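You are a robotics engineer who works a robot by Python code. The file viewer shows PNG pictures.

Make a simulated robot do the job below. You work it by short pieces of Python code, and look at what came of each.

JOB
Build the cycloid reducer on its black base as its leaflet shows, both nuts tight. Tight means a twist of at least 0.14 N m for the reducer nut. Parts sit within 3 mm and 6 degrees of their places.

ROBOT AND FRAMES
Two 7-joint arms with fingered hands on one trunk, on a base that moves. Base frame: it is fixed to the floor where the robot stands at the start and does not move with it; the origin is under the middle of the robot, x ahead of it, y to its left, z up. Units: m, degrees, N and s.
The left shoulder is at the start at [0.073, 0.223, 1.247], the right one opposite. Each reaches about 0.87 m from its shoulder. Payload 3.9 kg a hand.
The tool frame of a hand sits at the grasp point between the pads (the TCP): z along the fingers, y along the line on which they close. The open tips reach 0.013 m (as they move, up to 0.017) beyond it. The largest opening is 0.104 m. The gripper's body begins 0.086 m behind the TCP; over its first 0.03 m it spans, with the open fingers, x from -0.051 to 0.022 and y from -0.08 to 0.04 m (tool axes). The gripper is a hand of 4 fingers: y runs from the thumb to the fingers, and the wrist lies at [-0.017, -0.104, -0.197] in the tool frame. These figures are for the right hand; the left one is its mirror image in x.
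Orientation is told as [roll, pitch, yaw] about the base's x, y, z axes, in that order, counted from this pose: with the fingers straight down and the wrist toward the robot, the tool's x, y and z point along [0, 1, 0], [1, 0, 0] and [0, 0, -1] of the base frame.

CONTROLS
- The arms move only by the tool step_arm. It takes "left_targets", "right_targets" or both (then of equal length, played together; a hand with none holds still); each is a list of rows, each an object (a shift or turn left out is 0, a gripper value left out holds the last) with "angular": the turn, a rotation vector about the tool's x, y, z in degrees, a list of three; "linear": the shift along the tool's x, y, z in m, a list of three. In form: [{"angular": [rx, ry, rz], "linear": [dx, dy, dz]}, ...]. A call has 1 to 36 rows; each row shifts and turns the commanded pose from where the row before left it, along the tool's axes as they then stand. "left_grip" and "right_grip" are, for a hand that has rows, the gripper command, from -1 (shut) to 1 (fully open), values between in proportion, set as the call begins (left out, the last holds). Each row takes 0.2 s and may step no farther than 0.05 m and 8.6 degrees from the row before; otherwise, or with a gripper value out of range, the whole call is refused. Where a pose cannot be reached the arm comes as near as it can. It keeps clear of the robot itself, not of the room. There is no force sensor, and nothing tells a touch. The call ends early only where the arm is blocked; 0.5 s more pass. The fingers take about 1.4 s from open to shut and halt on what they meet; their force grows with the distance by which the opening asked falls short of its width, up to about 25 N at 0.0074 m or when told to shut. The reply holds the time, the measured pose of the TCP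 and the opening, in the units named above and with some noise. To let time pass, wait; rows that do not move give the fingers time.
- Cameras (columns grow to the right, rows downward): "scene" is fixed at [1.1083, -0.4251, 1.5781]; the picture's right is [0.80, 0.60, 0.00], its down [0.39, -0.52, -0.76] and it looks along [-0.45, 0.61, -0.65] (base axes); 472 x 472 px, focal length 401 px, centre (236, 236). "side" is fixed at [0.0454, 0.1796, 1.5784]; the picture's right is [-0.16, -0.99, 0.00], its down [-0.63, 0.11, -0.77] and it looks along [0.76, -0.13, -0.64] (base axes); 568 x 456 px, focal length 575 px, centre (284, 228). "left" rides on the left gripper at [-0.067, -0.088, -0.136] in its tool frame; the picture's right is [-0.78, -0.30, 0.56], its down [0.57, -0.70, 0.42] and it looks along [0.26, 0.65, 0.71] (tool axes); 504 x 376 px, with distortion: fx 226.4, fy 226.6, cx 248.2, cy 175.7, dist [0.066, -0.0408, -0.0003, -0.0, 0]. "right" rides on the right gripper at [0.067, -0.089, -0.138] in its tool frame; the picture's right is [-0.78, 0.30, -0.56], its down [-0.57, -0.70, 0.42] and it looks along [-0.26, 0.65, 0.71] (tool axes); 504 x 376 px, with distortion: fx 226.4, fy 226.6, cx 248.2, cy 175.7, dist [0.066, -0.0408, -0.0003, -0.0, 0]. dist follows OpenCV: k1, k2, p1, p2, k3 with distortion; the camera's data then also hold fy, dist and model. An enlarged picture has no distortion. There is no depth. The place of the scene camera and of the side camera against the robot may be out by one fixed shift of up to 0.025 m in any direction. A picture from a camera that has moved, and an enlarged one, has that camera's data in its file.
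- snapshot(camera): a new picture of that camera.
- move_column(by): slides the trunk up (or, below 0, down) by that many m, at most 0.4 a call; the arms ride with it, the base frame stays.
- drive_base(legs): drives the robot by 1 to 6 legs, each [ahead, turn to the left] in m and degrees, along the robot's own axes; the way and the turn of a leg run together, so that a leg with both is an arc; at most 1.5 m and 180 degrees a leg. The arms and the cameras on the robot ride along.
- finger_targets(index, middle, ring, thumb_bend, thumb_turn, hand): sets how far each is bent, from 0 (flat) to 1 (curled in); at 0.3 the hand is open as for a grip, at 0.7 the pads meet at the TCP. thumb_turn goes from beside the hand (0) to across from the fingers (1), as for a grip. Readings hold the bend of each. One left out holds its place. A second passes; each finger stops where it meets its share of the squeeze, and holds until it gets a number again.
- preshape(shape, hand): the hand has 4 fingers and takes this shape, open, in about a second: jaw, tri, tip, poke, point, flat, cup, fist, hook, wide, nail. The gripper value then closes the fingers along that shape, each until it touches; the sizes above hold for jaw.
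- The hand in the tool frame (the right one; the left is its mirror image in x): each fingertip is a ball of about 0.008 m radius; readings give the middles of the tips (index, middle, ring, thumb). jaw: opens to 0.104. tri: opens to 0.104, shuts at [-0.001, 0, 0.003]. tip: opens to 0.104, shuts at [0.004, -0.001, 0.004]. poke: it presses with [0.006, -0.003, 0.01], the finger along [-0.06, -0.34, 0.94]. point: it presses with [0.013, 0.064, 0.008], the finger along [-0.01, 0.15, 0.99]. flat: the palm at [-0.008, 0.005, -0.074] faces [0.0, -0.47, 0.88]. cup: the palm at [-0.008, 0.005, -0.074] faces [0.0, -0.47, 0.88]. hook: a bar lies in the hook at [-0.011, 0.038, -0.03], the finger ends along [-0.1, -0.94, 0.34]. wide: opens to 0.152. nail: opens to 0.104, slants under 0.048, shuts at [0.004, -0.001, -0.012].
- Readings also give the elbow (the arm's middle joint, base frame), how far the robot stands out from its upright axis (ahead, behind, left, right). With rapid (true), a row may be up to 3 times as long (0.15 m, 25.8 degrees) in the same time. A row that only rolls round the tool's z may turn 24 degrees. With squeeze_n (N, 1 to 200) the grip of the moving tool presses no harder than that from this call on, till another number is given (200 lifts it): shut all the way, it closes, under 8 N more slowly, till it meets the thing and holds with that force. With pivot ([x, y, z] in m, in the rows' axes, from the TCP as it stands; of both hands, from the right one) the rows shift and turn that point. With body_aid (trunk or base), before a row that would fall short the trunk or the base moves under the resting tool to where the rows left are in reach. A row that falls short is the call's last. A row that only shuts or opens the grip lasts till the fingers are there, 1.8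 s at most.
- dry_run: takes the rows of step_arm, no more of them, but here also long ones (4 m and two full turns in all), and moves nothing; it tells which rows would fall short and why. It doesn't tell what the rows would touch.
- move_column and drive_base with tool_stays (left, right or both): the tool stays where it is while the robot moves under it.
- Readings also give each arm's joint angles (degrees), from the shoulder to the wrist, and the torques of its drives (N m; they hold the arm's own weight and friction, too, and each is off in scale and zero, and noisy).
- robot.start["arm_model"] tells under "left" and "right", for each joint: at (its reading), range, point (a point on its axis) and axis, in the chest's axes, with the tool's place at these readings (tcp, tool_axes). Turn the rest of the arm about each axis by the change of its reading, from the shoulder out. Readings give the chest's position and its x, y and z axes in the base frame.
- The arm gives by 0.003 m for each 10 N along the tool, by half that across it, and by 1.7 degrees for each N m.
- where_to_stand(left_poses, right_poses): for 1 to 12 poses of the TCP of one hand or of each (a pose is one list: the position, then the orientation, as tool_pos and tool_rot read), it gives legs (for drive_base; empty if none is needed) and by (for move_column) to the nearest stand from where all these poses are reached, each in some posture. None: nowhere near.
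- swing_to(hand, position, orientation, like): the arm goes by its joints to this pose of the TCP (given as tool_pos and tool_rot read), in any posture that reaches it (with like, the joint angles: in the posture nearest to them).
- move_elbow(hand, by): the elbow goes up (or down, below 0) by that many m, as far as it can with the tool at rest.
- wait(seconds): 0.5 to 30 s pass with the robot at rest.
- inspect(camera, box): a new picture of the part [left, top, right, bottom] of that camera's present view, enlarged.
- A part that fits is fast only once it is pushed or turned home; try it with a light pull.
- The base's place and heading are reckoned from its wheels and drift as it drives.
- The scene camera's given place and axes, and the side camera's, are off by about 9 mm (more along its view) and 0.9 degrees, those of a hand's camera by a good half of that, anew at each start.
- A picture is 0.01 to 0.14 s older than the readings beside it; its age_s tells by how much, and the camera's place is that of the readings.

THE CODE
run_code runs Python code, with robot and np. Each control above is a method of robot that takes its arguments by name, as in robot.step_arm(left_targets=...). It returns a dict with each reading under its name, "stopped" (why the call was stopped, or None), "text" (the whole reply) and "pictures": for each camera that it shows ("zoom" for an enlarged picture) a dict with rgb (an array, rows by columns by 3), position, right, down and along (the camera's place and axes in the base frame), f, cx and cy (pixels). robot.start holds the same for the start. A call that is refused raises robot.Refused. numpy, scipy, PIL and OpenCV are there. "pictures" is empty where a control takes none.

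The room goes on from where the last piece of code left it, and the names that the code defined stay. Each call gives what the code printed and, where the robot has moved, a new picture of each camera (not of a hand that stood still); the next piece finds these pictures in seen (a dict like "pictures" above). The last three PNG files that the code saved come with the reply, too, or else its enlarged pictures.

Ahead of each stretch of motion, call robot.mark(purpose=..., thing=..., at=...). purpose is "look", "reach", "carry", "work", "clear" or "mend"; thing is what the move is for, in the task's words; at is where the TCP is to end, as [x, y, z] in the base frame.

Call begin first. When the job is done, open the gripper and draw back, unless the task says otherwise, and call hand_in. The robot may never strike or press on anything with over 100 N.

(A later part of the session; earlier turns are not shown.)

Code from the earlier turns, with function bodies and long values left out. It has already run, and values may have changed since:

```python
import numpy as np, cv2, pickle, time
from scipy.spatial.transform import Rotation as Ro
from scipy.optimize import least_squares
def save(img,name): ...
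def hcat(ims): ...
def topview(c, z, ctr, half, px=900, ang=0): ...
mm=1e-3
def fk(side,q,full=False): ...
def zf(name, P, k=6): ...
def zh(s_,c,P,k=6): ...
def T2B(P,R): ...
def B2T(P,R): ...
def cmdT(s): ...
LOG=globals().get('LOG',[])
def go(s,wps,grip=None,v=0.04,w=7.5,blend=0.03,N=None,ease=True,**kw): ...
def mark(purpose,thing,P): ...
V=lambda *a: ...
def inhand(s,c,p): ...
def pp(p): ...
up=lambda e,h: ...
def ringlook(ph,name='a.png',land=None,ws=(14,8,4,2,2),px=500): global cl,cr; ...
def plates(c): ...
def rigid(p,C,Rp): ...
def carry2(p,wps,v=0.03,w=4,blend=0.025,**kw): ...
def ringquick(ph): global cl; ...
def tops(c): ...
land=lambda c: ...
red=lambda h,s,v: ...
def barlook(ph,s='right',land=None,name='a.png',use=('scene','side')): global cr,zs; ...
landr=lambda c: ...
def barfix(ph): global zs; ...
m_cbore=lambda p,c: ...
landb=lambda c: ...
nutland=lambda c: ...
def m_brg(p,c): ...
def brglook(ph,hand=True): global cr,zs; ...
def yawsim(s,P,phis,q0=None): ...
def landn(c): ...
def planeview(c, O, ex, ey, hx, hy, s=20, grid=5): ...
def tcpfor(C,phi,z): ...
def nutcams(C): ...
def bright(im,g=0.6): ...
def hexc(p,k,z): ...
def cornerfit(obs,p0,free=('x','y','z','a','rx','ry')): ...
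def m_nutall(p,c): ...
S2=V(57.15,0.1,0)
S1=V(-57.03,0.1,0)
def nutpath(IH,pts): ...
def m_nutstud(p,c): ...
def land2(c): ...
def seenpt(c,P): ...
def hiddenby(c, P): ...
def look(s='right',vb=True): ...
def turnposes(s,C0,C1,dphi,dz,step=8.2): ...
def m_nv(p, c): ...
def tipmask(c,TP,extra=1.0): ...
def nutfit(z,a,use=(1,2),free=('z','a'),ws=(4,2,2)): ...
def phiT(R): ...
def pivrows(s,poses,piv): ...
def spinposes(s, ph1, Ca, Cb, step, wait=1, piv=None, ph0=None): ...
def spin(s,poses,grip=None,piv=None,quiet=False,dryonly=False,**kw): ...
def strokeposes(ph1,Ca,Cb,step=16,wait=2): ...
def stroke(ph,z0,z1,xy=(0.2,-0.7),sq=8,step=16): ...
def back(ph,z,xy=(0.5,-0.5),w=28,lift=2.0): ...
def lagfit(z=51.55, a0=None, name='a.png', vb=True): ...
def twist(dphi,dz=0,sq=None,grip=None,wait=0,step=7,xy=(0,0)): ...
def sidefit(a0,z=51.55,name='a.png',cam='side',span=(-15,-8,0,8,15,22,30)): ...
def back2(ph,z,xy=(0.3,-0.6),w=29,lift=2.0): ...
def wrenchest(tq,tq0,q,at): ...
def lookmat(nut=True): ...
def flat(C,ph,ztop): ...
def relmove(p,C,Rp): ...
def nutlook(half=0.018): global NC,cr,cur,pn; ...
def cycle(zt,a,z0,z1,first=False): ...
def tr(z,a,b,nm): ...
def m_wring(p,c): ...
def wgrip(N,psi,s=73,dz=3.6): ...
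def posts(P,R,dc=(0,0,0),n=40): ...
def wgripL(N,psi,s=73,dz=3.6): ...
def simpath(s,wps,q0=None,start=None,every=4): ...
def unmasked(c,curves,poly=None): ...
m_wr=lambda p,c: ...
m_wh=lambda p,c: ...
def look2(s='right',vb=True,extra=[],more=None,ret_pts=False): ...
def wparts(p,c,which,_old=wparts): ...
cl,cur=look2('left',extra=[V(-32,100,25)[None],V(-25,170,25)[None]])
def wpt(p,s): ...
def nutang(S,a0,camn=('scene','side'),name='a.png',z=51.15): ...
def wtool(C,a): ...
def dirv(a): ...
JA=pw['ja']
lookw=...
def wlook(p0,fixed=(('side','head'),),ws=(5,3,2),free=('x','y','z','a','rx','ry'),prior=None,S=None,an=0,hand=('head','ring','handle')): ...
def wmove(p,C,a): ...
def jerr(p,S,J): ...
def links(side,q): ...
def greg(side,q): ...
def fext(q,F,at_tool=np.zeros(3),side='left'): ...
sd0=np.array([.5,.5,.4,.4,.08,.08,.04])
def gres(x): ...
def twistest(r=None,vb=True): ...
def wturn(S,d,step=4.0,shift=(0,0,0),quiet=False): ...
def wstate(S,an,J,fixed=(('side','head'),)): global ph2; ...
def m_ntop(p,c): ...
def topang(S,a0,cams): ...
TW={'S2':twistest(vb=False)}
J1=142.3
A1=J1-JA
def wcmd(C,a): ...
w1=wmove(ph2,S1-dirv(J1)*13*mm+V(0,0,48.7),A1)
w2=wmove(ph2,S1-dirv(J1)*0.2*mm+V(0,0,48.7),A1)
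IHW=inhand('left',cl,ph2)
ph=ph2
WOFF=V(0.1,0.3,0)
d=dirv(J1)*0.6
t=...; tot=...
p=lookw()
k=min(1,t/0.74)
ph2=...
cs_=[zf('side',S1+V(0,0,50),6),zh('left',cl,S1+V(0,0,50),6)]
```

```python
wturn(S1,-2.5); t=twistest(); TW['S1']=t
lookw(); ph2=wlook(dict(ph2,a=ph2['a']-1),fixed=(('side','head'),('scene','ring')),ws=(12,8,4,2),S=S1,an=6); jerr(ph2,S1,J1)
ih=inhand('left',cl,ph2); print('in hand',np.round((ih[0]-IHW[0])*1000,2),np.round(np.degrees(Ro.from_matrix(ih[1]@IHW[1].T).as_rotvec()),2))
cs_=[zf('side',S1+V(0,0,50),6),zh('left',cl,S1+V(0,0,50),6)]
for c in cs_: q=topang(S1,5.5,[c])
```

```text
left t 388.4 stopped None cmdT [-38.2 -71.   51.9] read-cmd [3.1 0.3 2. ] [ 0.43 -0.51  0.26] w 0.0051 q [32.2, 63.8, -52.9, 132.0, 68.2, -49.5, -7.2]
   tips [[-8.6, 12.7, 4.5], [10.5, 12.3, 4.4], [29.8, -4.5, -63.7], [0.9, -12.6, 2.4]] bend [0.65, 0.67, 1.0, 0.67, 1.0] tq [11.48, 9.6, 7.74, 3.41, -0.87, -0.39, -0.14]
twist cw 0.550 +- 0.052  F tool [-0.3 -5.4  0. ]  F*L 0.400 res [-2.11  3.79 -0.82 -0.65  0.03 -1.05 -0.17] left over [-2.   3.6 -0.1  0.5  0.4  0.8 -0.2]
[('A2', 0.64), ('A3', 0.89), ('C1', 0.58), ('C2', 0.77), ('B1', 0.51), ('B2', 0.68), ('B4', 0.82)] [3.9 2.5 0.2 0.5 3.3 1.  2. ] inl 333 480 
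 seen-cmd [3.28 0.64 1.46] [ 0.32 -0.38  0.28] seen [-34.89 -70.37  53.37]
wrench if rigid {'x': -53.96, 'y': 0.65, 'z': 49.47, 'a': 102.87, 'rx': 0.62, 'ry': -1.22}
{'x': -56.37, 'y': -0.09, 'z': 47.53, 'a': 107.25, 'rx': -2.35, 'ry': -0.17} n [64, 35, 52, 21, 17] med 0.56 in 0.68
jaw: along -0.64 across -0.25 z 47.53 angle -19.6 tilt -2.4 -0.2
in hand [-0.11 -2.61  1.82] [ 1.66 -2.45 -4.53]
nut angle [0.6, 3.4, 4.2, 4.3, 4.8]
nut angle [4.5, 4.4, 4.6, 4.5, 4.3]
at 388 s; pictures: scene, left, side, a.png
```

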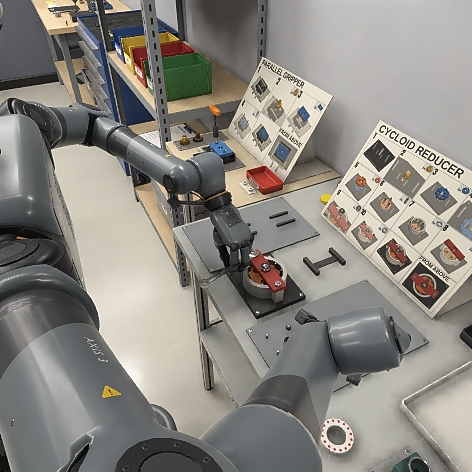

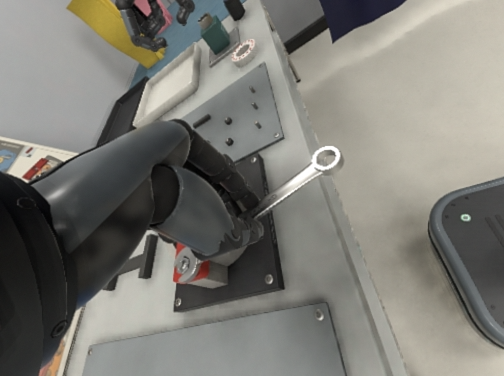

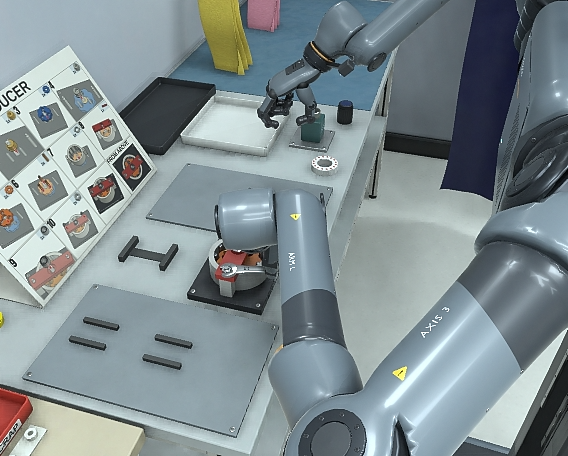

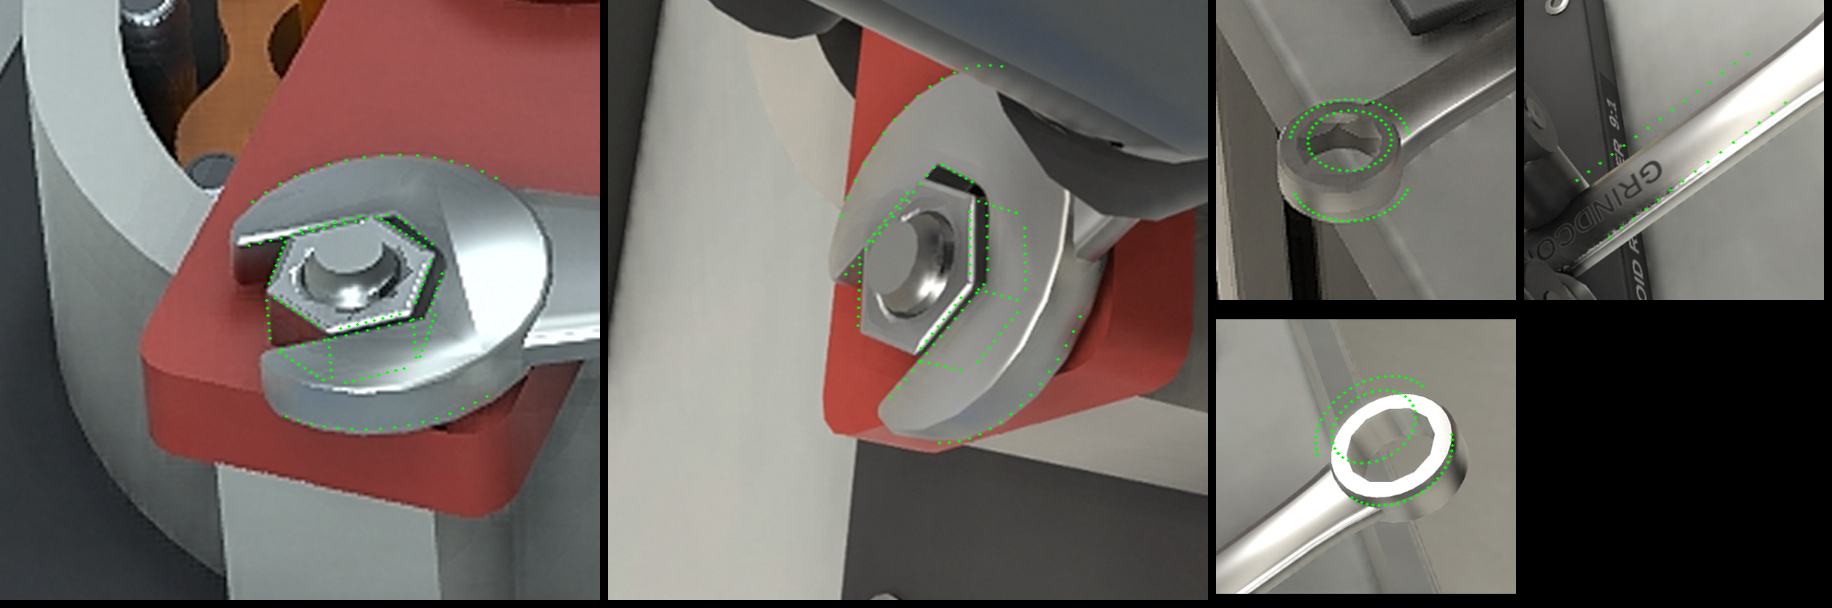

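```python
LL=[l for l in LOG if 'right_joint angles' in l]
Q=np.array([l['right_joint angles'] for l in LL]); TQ=np.array([l['right_joint torques'] for l in LL]); TT=np.array([l['time'] for l in LL]); WW=np.array([l['right_width'] for l in LL])
keep=np.r_[True,np.abs(np.diff(Q,axis=0)).max(1)>0.6]; free_=keep&((TT<203.5)|(WW>0.02)|((TT>283)&(TT<287.5)))
Yg=np.array([greg('right',q) for q in Q[free_]]); Tc=TQ[free_]; n=len(Yg)
def gres2(x):
    pr_=(Yg@x[:28])*(1+x[28:35])+x[35:42]
    return np.r_[((pr_-Tc)/sd0).ravel(),x[:28:4]/3,np.delete(x[:28],np.arange(0,28,4))/0.3,x[28:35]/0.04,x[35:42]/sd0]
s=least_squares(gres2,np.zeros(42),loss='cauchy',f_scale=1.5); GR=s.x; rs=s.fun[:7*n].reshape(n,7)*sd0
print(n,'scale',np.round(GR[28:35],3),'mad',np.round(1.48*np.median(np.abs(rs),0),3))
for q,tq,t,w in zip(Q,TQ,TT,WW):
    if 204<t<358 and w<0.02:
        res_=(tq-GR[35:42])/(1+GR[28:35])-greg('right',q)@GR[:28]
        P,R,pts,axs=fk('right',q,True); at=P+R@V(4.3,-3.3,-7)
        J=np.vstack([np.cross(axs,at-pts).T,axs.T]); sd=np.array([.5,.5,.35,.35,.09,.06,.035])
        M=np.vstack([J.T/sd[:,None],np.diag([1/30,1/30,1/30,1/0.08,1/0.08,1/5])]); b=np.r_[res_/sd,np.zeros(6)]
        x=np.linalg.lstsq(M,b,rcond=None)[0]; cov=np.linalg.inv(M.T@M)
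        print(t,'cw %.2f +- %.2f'%(-x[5],np.sqrt(cov[5,5])),'F tool',np.round(R.T@x[:3],1))
```

```text
68 scale [ 0.02  -0.339 -0.007  0.154 -0.005 -0.054  0.007] mad [0.525 0.406 0.234 0.457 0.065 0.055 0.04 ]
204.3 cw 0.00 +- 0.05 F tool [0.6 1.7 1.3]
210.1 cw 0.08 +- 0.06 F tool [0.6 0.9 0.1]
218.8 cw 0.06 +- 0.06 F tool [ 0.8 -1.1  1.9]
228.5 cw 0.09 +- 0.06 F tool [ 0.1 -0.9  3.1]
238.6 cw 0.03 +- 0.06 F tool [ 0.2 -3.   2.8]
249.0 cw 0.01 +- 0.06 F tool [-0.6 -0.6  2.2]
258.4 cw -0.02 +- 0.07 F tool [-1.7  1.7  3.9]
260.2 cw 0.07 +- 0.06 F tool [ 1.2  3.3 10.6]
261.5 cw 0.07 +- 0.06 F tool [1.7 2.2 7.9]
262.8 cw 0.06 +- 0.06 F tool [0.8 0.2 8.3]
263.9 cw 0.10 +- 0.06 F tool [2.  0.4 7.8]
267.1 cw -0.04 +- 0.07 F tool [-0.1 -1.3 -1.5]
268.6 cw 0.00 +- 0.06 F tool [-0.6  0.3  8. ]
270.1 cw 0.02 +- 0.06 F tool [-2.   0.9  7.7]
271.5 cw -0.04 +- 0.06 F tool [-1.5  3.6  8.9]
272.3 cw 0.15 +- 0.06 F tool [-2.3  2.2  8.4]
280.8 cw 0.00 +- 0.05 F tool [0.3 0.2 2.1]
285.6 cw 0.11 +- 0.06 F tool [-0.4 -0.4 -0.7]
287.0 cw -0.04 +- 0.05 F tool [ 0.3 -0.3  0.1]
288.1 cw 0.03 +- 0.05 F tool [-0.2 -0.6  2.2]
294.4 cw 0.04 +- 0.06 F tool [ 1.4 -0.3  2.9]
304.5 cw 0.01 +- 0.06 F tool [-0.4  0.8  4.6]
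314.6 cw 0.02 +- 0.06 F tool [-0.6  1.4  3.6]
324.2 cw -0.00 +- 0.06 F tool [-1.  -0.7  1.3]
334.1 cw -0.03 +- 0.06 F tool [-0.4  2.   5.1]
344.1 cw -0.08 +- 0.06 F tool [0.1 1.3 3.1]
351.4 cw 0.17 +- 0.06 F tool [  0.  -15.2  -3.9]
352.5 cw -0.08 +- 0.06 F tool [-0.   0.6  0.7]
355.6 cw -0.00 +- 0.06 F tool [0.2 0.8 1. ]
357.3 cw 0.03 +- 0.06 F tool [ 0.4 -1.5  2.9]
at 388 s; pictures: none, as the robot has not moved
```

```python
wturn(S1,5.5); twistest()
p=lookw()
best=None
for da,z in ((1.0,48.5),(2.0,48.0),(0.2,49.3)):
    q=wlook(dict(p,x=-56.5,y=-0.2,z=z,a=p['a']+da),fixed=(('side','head'),('scene','ring')),ws=(12,8,4,2),S=S1,an=4.4); jerr(q,S1,124.4)
ph2=q
```

```text
left t 389.1 stopped None cmdT [-31.4 -68.9  51.9] read-cmd [ 1.3 -0.2  0.2] [ 0.06 -0.18 -0.05] w 0.0043 q [31.0, 62.3, -53.3, 132.6, 61.2, -50.2, 0.9]
   tips [[-8.3, 10.2, 5.0], [10.6, 11.1, 4.1], [29.8, -4.5, -63.7], [-0.3, -14.1, 3.7]] bend [0.67, 0.67, 1.0, 0.67, 1.0] tq [13.63, 6.79, 9.16, 3.99, -1.56, 0.64, -0.01]
twist cw -0.040 +- 0.053  F tool [ 1.5 -0.9 -1.4]  F*L 0.068 res [ 0.13  1.34  0.81 -0.36 -0.53 -0.02 -0.04] left over [-1.1  1.1 -0.6  0.7 -0.7  0.3  0. ]
[('A2', 0.61), ('A3', 0.9), ('C1', 0.56), ('C2', 0.75), ('B1', 0.48), ('B2', 0.65), ('B4', 0.83)] [3.8 2.1 0.2 0.9 1.3 1.3 1.6] inl 360 510 
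 seen-cmd [-0.23 -0.47  1.06] [ 0.05  0.03 -0.18] seen [-31.64 -69.35  52.97]
wrench if rigid {'x': -56.9, 'y': -0.29, 'z': 48.87, 'a': 107.9, 'rx': 0.42, 'ry': -0.78}
{'x': -56.51, 'y': -0.08, 'z': 47.73, 'a': 107.85, 'rx': -0.8, 'ry': 0.28} n [70, 77, 59, 72, 22] med 0.36 in 0.77
jaw: along -0.44 across -0.33 z 47.73 angle -1.1 tilt -0.8 0.3
{'x': -56.67, 'y': -0.13, 'z': 47.92, 'a': 110.24, 'rx': 0.34, 'ry': 1.23} n [61, 32, 58, 24, 15] med 0.48 in 0.62
jaw: along -0.4 across -0.16 z 47.92 angle 1.29 tilt 0.3 1.2
{'x': -56.5, 'y': -0.07, 'z': 47.71, 'a': 107.85, 'rx': -0.8, 'ry': 0.33} n [70, 77, 60, 74, 20] med 0.37 in 0.77
jaw: along -0.44 across -0.34 z 47.71 angle -1.1 tilt -0.8 0.3
at 389 s; pictures: scene, left, side, a.png
```

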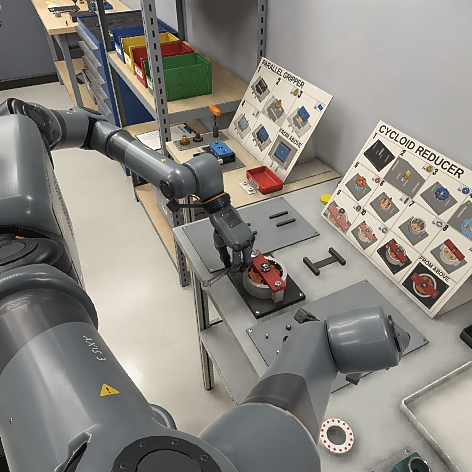

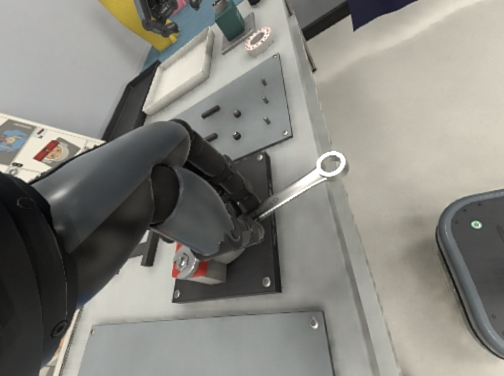

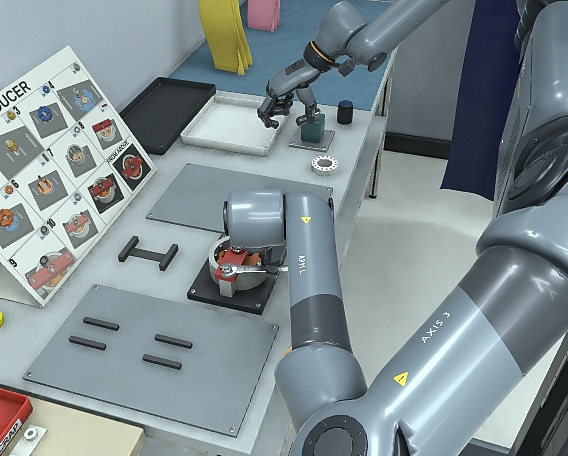

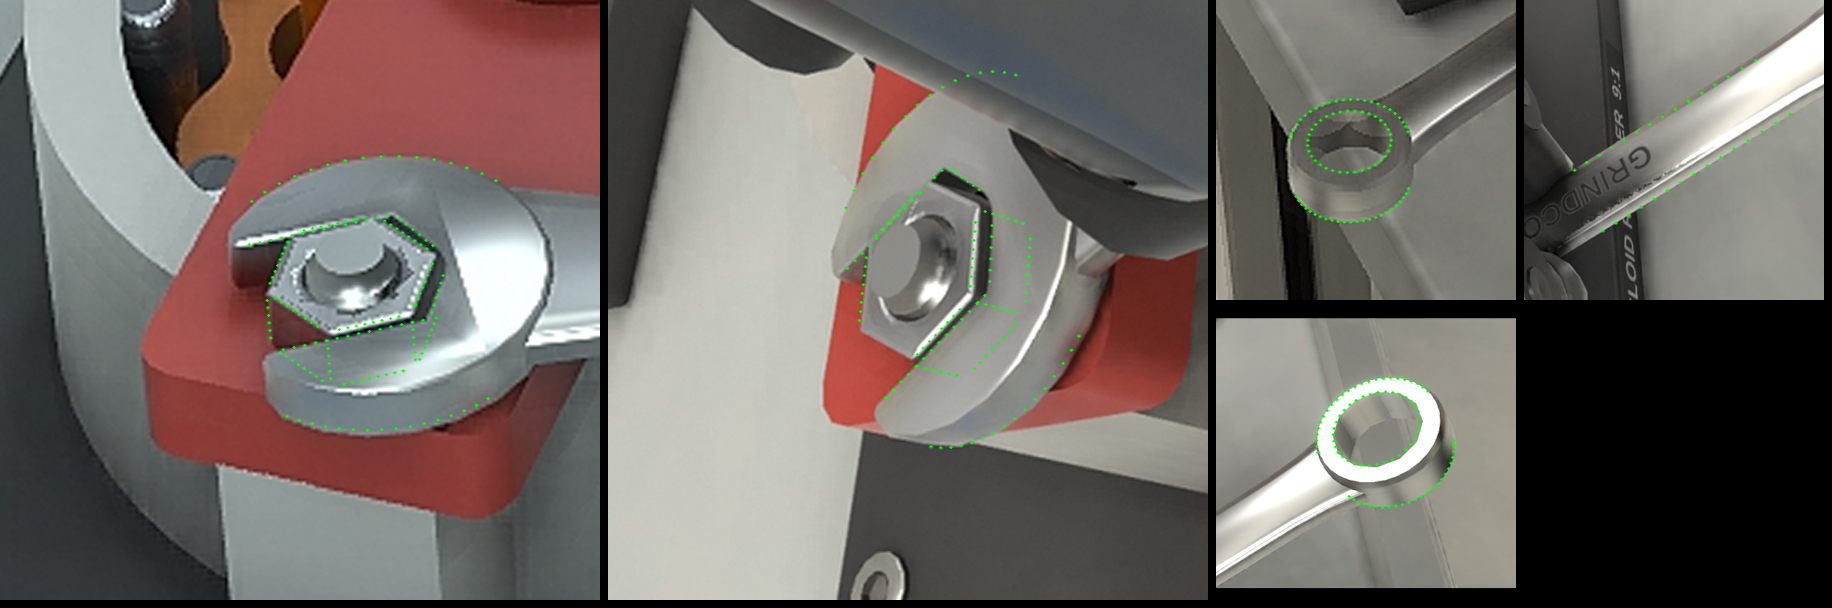

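```python
w=wmove(ph2,S1+V(0.7,-0.55,49.3),ph2['a']+0.5)
mark('work','wrench',w[0]); go('left',[w],v=0.002,w=2); twistest()
p=lookw(); ph2=wlook(dict(ph2,z=48.8,a=ph2['a']+0.5,rx=0,ry=0),fixed=(('side','head'),('scene','ring')),ws=(12,8,4,2),S=S1,an=4.4); jerr(ph2,S1,124.4)
```

```text
left t 389.7 stopped None cmdT [-30.7 -69.1  52.7] read-cmd [ 1.   0.  -0.2] [-0.1  -0.17  0.27] w 0.0042 q [30.1, 62.4, -53.2, 133.2, 59.1, -49.6, 2.2]
   tips [[-8.3, 10.2, 5.0], [10.6, 11.1, 4.1], [29.8, -4.5, -63.7], [-0.3, -14.1, 3.7]] bend [0.67, 0.67, 1.0, 0.67, 1.0] tq [13.55, 5.61, 8.59, 4.24, -1.41, 0.68, 0.02]
twist cw -0.052 +- 0.054  F tool [ 1.  -0.2 -0.6]  F*L 0.012 res [ 0.24  0.2   0.3  -0.2  -0.35  0.01 -0.01] left over [-0.3 -0.3 -0.9  0.5 -1.  -0.   0.1]
[('A2', 0.61), ('A3', 0.91), ('C1', 0.56), ('C2', 0.76), ('B1', 0.47), ('B2', 0.67), ('B4', 0.82)] [2.6 1.9 0.2 0.9 1.6 1.2 1.7] inl 363 513 
 seen-cmd [-0.42 -0.05  0.94] [-0.17 -0.07  0.09] seen [-31.08 -69.14  53.62]
wrench if rigid {'x': -57.25, 'y': -0.39, 'z': 50.03, 'a': 108.68, 'rx': 1.02, 'ry': -1.2}
{'x': -56.58, 'y': 0.01, 'z': 47.71, 'a': 108.4, 'rx': -1.18, 'ry': -0.13} n [70, 72, 58, 70, 21] med 0.36 in 0.77
jaw: along -0.33 across -0.33 z 47.71 angle -0.55 tilt -1.2 -0.1
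at 390 s; pictures: scene, side, a.png
```

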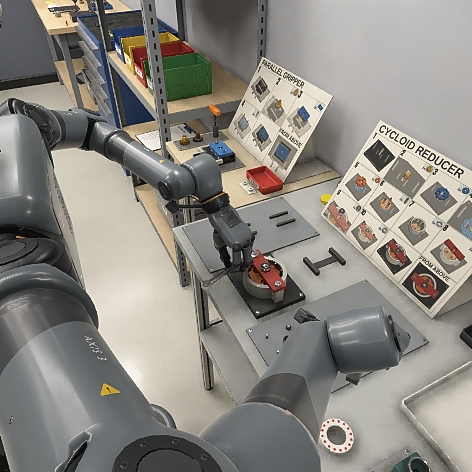

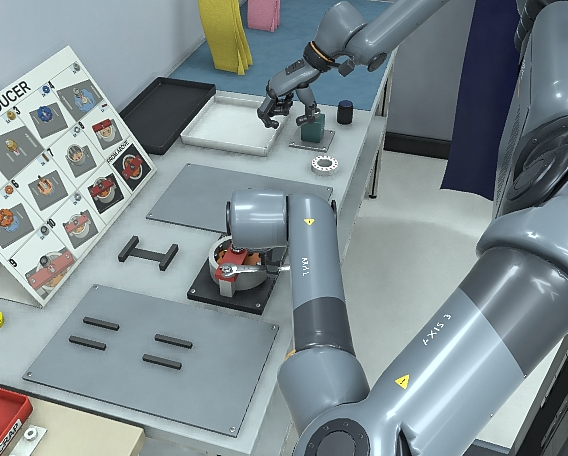

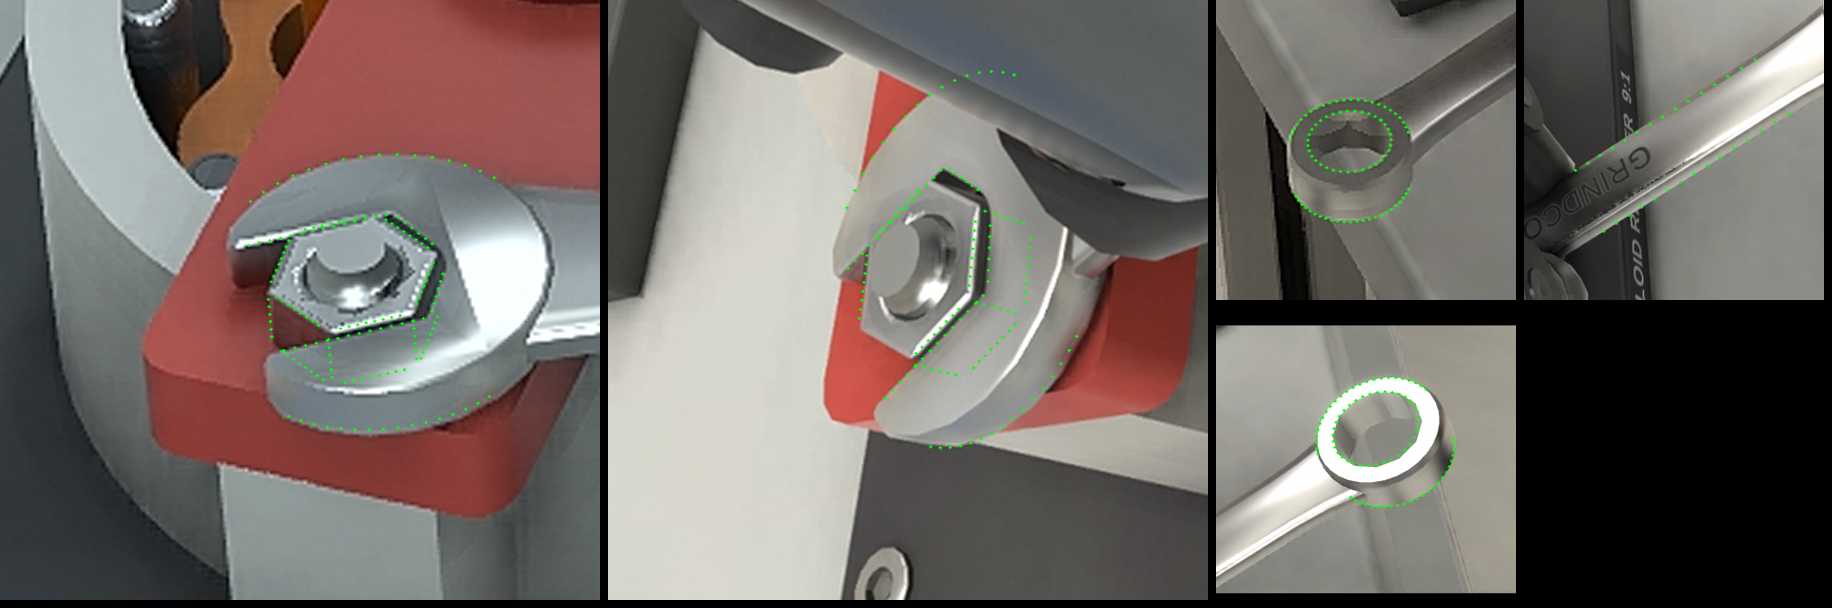

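```python
tot=-8.5; wturn(S1,tot,quiet=True); t=twistest(); hist=[t]
while max(t,0)<0.68 and tot>-36:
    st=-5 if t<0.58 else -3
    wturn(S1,st,step=2.5,quiet=True); tot+=st; t=twistest(); hist.append(t)
    if len(hist)>2 and t<0.6*max(hist): print('twist fell'); break
print('turned',tot,np.round(hist,2)); TW['S1']=t
p=lookw(); k=t/0.74; an=4.4+tot+6.0+4.8*(k-0.74)
ph2=wlook(dict(p,x=-56.5,y=0,z=47.8,a=p['a']+4.2*k,rx=-1.5,ry=0),fixed=(('side','head'),('scene','ring')),ws=(14,8,4,2),S=S1,an=an); jerr(ph2,S1,124.4)
cs_=[zf('side',S1+V(0,0,50),6),zh('left',cl,S1+V(0,0,50),6)]
for c in cs_: q=topang(S1,ph2['a']+JA-120+2.7,[c])
```

```text
twist cw 0.587 +- 0.052  F tool [ 0.  -6.2 -1.1]  F*L 0.462 res [-0.95  4.35 -0.49 -0.93 -0.18 -1.08 -0.21] left over [-0.4  3.8 -0.6  0.4  0.6  0.8 -0.2]
twist cw 0.392 +- 0.050  F tool [ 1.5 -4.4  0.3]  F*L 0.324 res [-0.91  3.4  -0.36 -1.37 -0.44 -0.77 -0.15] left over [-0.8  2.5 -0.8  0.6 -0.1  0.6 -0.1]
twist cw 0.344 +- 0.048  F tool [ 1.1 -3.7 -0.5]  F*L 0.270 res [-0.36  2.82  0.23 -1.14 -0.44 -0.51 -0.16] left over [-0.7  2.1 -0.2  0.2  0.5  0.5 -0.2]
twist fell
turned -16.5 [0.59 0.39 0.34]
[('A2', 0.68), ('C1', 0.56), ('C2', 0.8), ('B1', 0.59), ('B4', 0.8)] [1.2 0.4 1.  1.3 0.9] inl 256 365 
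 seen-cmd [1.96 0.47 2.07] [ 0.09 -0.27  0.12] seen [-49.52 -73.22  54.75]
wrench if rigid {'x': -55.11, 'y': 0.14, 'z': 51.49, 'a': 92.21, 'rx': 0.91, 'ry': -1.69}
{'x': -57.0, 'y': -0.14, 'z': 47.96, 'a': 94.72, 'rx': -1.69, 'ry': 0.43} n [72, 77, 59, 59, 24] med 0.37 in 0.82
jaw: along -0.21 across 0.11 z 47.96 angle -14.23 tilt -1.7 0.4
nut angle [-13.8, -13.0, -8.6, -5.9, -5.2]
nut angle [-7.3, -7.2, -7.2, -7.2, -7.6]
at 393 s; pictures: scene, left, side, a.png
```

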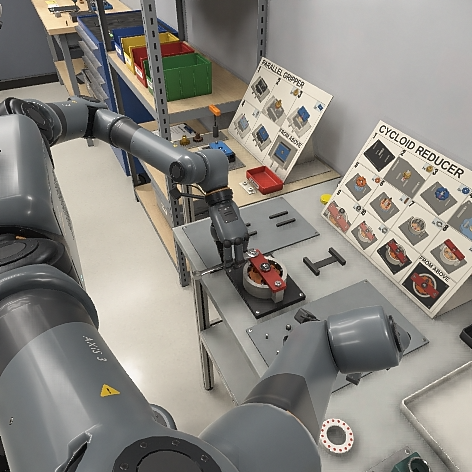

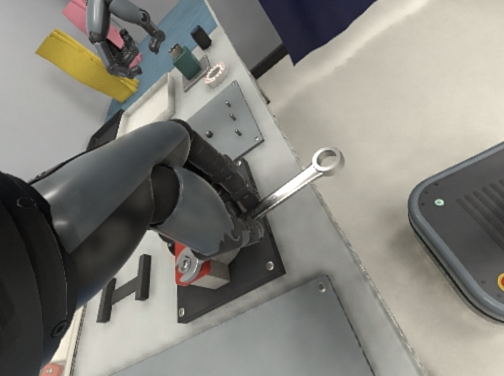

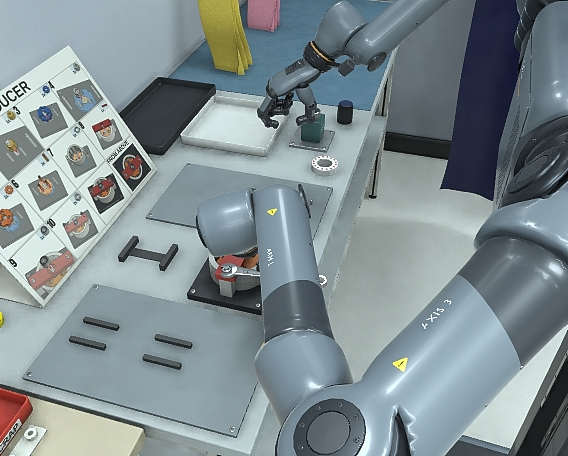

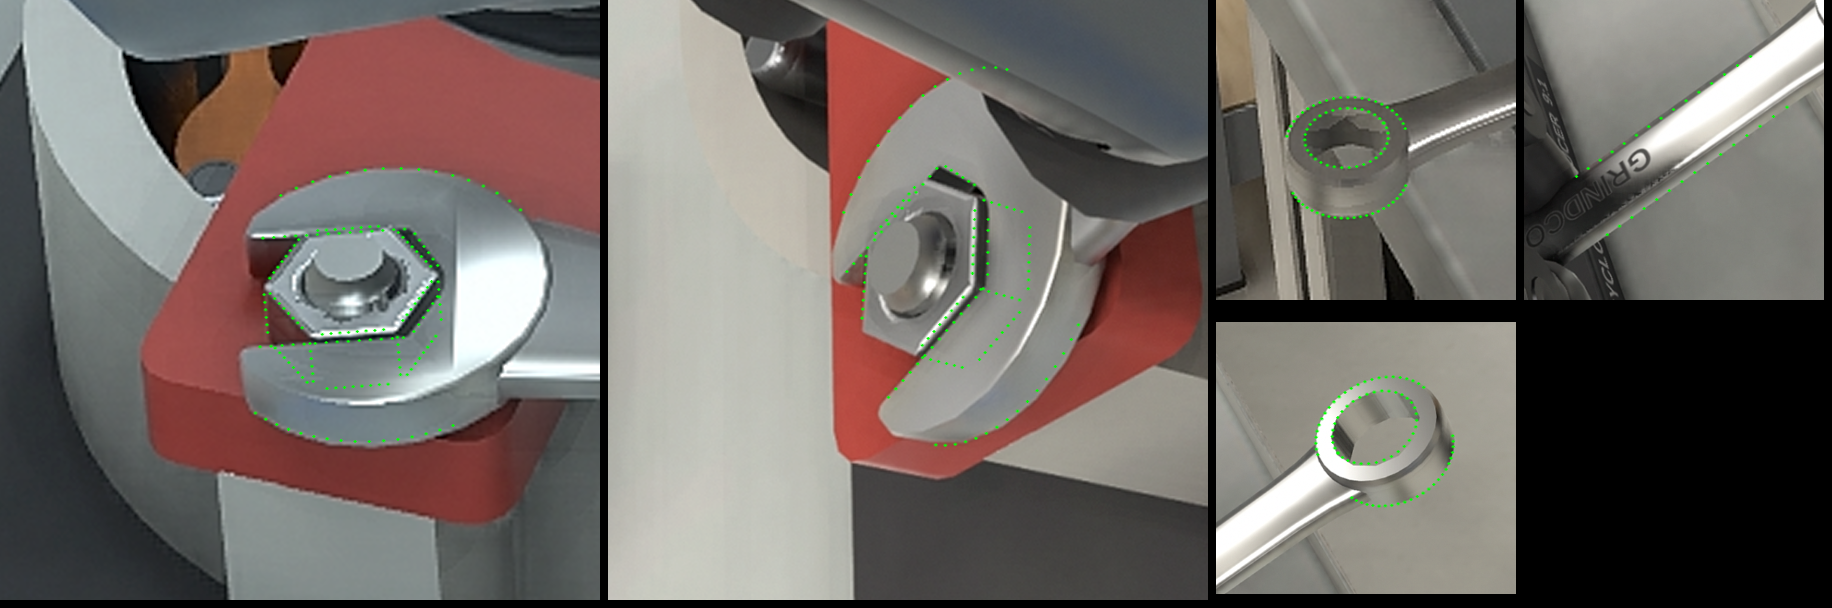

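```python
wturn(S1,4.2,quiet=True); twistest()
Jn=120-7.3
P,R=cmdT('left'); out=P-dirv(Jn-1)*14.5*mm
mark('mend','wrench',out); go('left',[(out,R)],v=0.004); twistest()
p=lookw(); best=[]
for z in (48.0,50.0,51.5):
    q=wlook(dict(p,z=z,rx=-(51.5-z)*0.75+0.9,ry=0),fixed=(('side','head'),('scene','ring')),ws=(14,8,4,2),S=S1,an=-7.3); jerr(q,S1,Jn); best.append(q)
```

```text
twist cw 0.042 +- 0.049  F tool [ 0.8 -0.2 -0.3]  F*L 0.018 res [-0.1   0.39  0.29 -0.13 -0.25  0.04 -0.06] left over [-0.8  0.3 -0.2  0.5 -0.5  0.1  0. ]
left t 394.7 stopped None cmdT [-40.7 -86.6  52.7] read-cmd [0.1 0.7 2. ] [ 0.18 -0.21 -0.01] w 0.0042 q [33.5, 66.2, -53.7, 133.4, 74.4, -48.8, -15.3]
   tips [[-8.1, 10.3, 4.8], [11.0, 10.9, 4.0], [29.8, -4.5, -63.7], [-0.4, -13.2, 2.6]] bend [0.67, 0.68, 1.0, 0.67, 1.0] tq [13.31, 5.18, 8.39, 3.93, -0.9, 0.57, 0.09]
twist cw -0.055 +- 0.050  F tool [-0.2 -0.4 -0.3]  F*L 0.026 res [-0.11 -0.73 -0.03  0.13 -0.13 -0.05  0.05] left over [-0.2 -1.8 -0.4  0.6 -1.2 -0.3  0.2]
[('A2', 0.56), ('C1', 0.56), ('C2', 0.77), ('B1', 0.55), ('B4', 0.82)] [0.8 0.1 1.1 0.7 0.9] inl 246 362 
 seen-cmd [0.28 0.81 2.12] [ 0.04 -0.21  0.01] seen [-40.43 -85.75  54.8 ]
wrench if rigid {'x': -51.24, 'y': -12.99, 'z': 51.47, 'a': 96.3, 'rx': 0.96, 'ry': -1.57}
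{'x': -52.3, 'y': -13.12, 'z': 48.61, 'a': 97.27, 'rx': -1.37, 'ry': -0.08} n [68, 83, 57, 66, 24] med 0.35 in 0.82
jaw: along -14.02 across 0.74 z 48.61 angle 0.02 tilt -1.4 -0.1
{'x': -52.28, 'y': -13.11, 'z': 48.59, 'a': 97.26, 'rx': -1.37, 'ry': -0.14} n [70, 83, 57, 66, 23] med 0.35 in 0.82
jaw: along -14.02 across 0.72 z 48.59 angle 0.01 tilt -1.4 -0.1
{'x': -51.68, 'y': -12.15, 'z': 53.01, 'a': 96.39, 'rx': 1.33, 'ry': -3.28} n [27, 79, 23, 19, 10] med 0.37 in 0.72
jaw: along -13.36 across -0.21 z 53.01 angle -0.86 tilt 1.3 -3.3
at 395 s; pictures: scene, left, side, a.png
```

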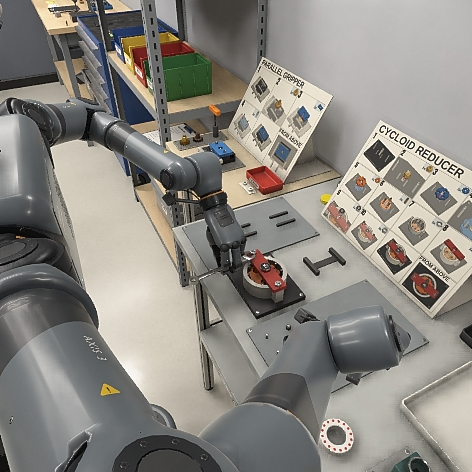

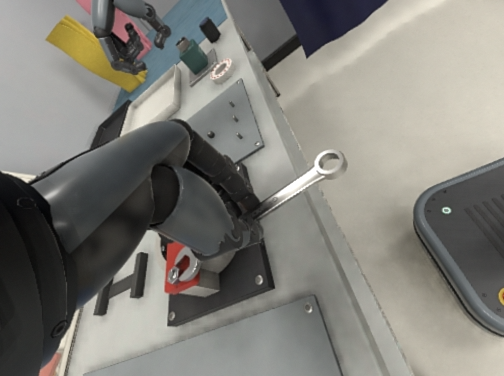

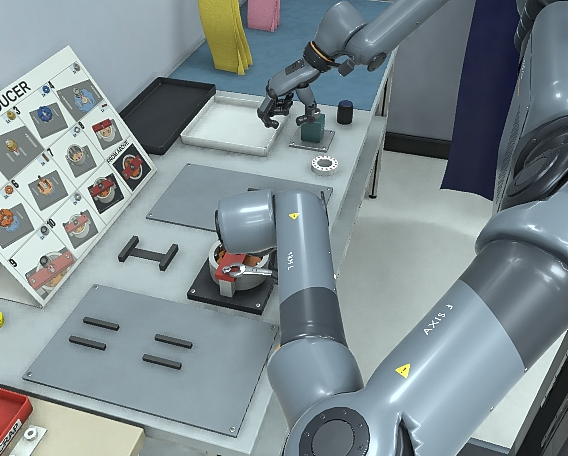

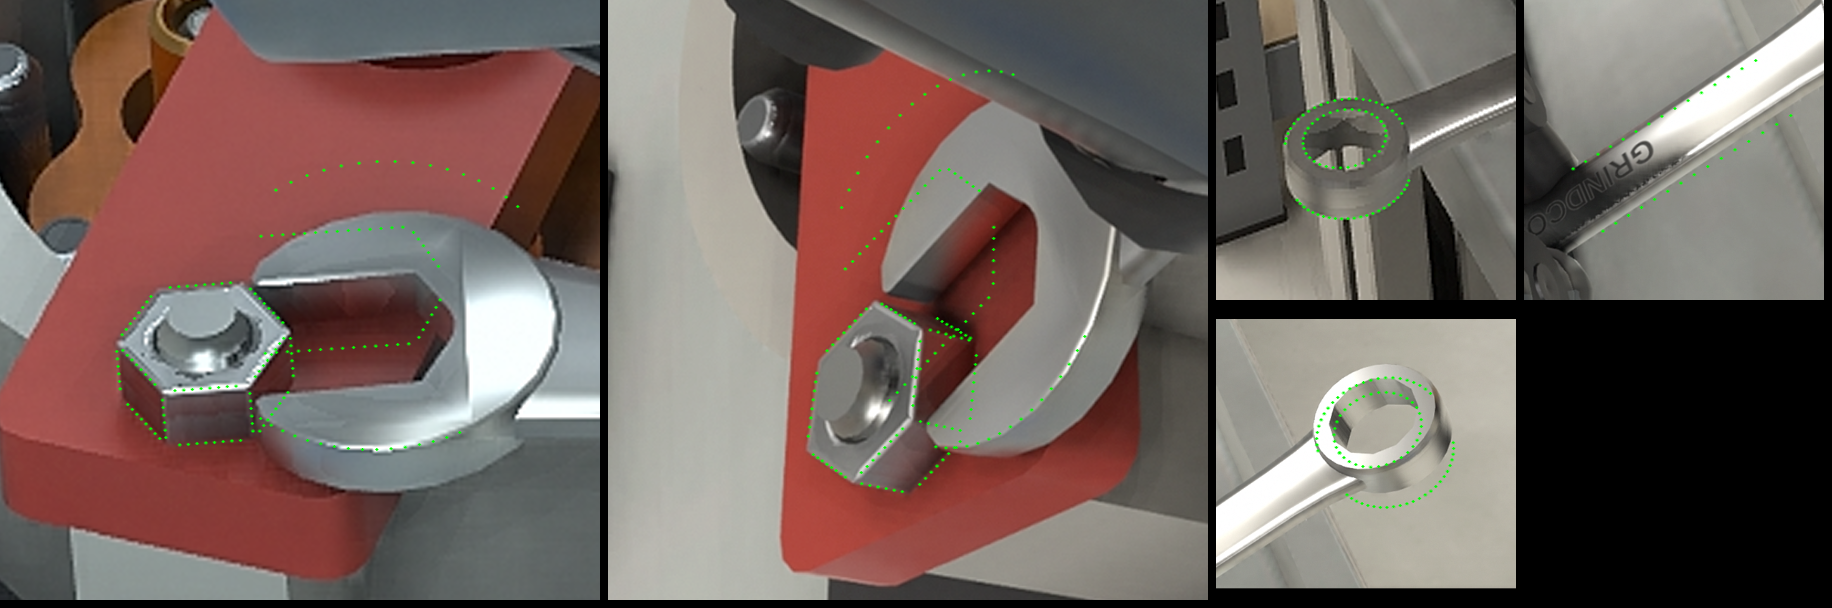

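```python
import inspect as _i
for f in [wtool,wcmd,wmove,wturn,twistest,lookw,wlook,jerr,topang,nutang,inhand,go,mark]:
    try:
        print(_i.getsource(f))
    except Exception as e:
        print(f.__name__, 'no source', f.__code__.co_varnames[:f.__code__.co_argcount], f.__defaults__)
print(best[0]); print(ph); print(ph2); print(Jn,JA,S1,S2,WOFF)
print(cmdT('left'))
```

```text
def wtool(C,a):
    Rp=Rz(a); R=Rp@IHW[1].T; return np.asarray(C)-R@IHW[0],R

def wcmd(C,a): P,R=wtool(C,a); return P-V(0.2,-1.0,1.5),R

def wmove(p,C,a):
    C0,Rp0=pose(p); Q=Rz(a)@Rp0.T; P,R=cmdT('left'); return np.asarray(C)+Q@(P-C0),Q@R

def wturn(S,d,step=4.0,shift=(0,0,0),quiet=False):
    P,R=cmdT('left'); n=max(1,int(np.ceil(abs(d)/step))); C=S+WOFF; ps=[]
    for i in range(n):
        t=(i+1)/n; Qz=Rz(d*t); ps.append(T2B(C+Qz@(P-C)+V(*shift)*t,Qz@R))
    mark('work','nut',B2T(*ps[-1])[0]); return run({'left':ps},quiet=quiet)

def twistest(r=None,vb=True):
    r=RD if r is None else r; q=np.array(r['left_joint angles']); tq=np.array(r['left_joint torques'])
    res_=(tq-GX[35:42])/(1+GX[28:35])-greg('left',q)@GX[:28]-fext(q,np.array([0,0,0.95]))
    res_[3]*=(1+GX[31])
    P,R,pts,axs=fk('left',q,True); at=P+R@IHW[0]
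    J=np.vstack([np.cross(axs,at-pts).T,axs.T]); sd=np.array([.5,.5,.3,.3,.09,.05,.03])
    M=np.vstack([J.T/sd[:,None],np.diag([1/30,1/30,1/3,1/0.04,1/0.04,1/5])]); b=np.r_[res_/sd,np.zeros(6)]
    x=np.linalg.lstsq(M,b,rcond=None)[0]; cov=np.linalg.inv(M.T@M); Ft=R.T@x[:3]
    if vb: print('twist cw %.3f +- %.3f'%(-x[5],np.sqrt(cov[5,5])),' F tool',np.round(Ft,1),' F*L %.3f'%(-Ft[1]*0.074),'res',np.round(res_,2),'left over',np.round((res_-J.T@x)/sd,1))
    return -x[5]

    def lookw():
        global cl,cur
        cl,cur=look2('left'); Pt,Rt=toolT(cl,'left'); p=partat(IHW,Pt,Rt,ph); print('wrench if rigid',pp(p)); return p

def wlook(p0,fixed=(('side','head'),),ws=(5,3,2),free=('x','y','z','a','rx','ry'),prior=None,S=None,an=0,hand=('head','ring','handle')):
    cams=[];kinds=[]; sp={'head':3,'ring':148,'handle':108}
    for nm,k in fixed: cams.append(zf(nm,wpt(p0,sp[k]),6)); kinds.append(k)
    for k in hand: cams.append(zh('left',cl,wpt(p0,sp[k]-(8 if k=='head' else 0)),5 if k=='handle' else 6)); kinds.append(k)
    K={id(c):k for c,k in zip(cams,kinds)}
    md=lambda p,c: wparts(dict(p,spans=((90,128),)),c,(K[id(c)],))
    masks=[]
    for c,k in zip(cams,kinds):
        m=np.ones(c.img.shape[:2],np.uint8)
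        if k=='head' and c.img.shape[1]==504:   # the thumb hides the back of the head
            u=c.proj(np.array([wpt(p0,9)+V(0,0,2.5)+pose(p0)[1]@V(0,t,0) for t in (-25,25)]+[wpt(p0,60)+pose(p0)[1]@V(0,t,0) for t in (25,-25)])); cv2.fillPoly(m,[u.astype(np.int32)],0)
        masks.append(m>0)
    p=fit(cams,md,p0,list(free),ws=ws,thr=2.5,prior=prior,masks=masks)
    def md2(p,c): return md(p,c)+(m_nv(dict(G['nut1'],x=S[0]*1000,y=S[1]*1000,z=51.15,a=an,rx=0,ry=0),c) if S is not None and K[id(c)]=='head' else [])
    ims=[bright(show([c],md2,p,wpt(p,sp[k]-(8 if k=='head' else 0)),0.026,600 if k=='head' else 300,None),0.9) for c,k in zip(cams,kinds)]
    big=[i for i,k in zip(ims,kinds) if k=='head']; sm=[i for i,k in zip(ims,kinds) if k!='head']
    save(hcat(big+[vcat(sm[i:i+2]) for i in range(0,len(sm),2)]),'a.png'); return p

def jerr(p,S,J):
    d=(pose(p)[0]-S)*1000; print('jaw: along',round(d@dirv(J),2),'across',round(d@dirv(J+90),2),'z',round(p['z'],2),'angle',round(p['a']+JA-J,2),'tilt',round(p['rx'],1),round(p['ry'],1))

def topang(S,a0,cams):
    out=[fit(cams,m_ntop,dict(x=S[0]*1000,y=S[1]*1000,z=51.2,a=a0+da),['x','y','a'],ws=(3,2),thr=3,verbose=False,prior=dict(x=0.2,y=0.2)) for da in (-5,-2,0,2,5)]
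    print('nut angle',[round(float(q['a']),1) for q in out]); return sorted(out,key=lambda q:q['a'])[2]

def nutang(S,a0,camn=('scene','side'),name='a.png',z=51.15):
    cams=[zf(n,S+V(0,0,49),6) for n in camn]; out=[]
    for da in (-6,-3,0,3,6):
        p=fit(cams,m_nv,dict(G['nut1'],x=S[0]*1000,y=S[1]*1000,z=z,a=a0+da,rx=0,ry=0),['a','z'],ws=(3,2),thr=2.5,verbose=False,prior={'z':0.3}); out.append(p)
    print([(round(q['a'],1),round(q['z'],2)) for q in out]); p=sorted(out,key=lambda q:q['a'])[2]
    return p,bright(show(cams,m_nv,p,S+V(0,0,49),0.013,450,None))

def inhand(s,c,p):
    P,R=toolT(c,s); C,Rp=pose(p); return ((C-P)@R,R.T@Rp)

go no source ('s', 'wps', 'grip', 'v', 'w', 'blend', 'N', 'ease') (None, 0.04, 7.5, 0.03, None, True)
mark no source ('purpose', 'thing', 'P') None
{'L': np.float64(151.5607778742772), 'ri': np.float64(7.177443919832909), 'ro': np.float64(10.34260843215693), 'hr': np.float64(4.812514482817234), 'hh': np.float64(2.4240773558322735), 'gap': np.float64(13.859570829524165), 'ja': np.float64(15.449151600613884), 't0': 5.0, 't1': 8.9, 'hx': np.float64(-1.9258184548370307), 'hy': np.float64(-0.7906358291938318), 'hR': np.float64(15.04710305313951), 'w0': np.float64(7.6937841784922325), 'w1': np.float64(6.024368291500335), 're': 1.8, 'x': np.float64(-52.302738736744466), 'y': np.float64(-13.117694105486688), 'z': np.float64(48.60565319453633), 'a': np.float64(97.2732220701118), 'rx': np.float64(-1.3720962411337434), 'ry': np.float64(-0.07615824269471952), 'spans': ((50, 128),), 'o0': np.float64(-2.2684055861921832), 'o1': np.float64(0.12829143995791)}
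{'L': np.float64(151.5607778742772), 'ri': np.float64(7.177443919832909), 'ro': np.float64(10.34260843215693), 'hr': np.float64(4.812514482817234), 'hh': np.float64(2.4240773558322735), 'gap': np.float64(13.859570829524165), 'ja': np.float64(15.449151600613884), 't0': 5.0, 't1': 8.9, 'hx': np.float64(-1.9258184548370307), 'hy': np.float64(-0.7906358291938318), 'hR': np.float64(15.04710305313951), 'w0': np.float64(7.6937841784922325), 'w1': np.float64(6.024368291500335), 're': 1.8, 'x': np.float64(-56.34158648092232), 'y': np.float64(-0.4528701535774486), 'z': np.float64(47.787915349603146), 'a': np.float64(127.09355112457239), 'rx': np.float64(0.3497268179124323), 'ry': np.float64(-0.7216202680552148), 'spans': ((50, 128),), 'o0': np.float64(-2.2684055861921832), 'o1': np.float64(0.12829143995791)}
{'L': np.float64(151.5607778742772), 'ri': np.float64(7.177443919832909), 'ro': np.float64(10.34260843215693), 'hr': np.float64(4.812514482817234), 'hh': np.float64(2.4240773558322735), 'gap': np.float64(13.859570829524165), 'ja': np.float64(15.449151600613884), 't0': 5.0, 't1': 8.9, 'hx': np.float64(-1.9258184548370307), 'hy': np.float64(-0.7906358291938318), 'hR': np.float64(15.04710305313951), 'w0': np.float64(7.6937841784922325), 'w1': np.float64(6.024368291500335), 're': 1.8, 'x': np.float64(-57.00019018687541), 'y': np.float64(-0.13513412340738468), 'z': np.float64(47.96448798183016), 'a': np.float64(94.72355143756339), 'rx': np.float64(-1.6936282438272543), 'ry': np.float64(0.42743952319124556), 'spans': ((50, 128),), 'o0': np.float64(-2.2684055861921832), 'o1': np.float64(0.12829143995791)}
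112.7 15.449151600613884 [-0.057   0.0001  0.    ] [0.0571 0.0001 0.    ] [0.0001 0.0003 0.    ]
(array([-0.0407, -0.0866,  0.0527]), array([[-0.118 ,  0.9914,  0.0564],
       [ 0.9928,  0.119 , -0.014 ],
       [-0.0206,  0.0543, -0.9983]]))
at 395 s; pictures: none, as the robot has not moved
```

```python
ph2=best[0]; cl,cur=look2('left'); IHW=inhand('left',cl,ph2); ph=ph2
A=Jn-JA
C=S1+dirv(Jn)*(-0.009)+V(0,0,49.4)
P,R=wmove(ph2,C,A)
print(P*1000, cmdT('left')[0]*1000)
mark('reach','left nut with the wrench',B2T(*T2B(P,R))[0])
r=go('left',[(P,R)],v=0.008,w=2.0,quiet=True)
p=lookw()
p1=wlook(p,fixed=(('side','head'),('scene','ring')),S=S1,an=-7.3); print(pp(p1)); jerr(p1,S1,Jn); twistest()
```

```text
[('A2', 0.56), ('C1', 0.56), ('C2', 0.77), ('B1', 0.55), ('B4', 0.82)] [0.8 0.1 1.1 0.7 0.9] inl 247 362 
 seen-cmd [0.28 0.81 2.13] [ 0.04 -0.21  0.01] seen [-40.43 -85.75  54.8 ]
[-41.9886 -81.7303  51.6978] [-40.71   -86.5643  52.6788]
[('A2', 0.59), ('C1', 0.57), ('C2', 0.82), ('B1', 0.54), ('B4', 0.82)] [1.  0.3 0.8 0.5 0.9] inl 251 369 
 seen-cmd [-0.21  0.5   1.36] [-0.01  0.15  0.02] seen [-42.2  -81.23  53.06]
wrench if rigid {'x': -54.1, 'y': -8.47, 'z': 48.62, 'a': 97.26, 'rx': -0.05, 'ry': 0.36}
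{'x': -53.79, 'y': -8.56, 'z': 48.7, 'a': 97.21, 'rx': 0.28, 'ry': 0.17} n [72, 81, 61, 62, 24] med 0.38 in 0.8
{'x': -53.79, 'y': -8.56, 'z': 48.7, 'a': 97.21, 'rx': 0.28, 'ry': 0.17}
jaw: along -9.24 across 0.36 z 48.7 angle -0.04 tilt 0.3 0.2
twist cw 0.014 +- 0.050  F tool [ 0.1 -0.1 -0.4]  F*L 0.010 res [-0.34  0.56  0.44 -0.1   0.02  0.04 -0.02] left over [-1.   1.   0.9 -0.3  0.8  0.2 -0.2]
at 395 s; pictures: scene, left, side, a.png
```

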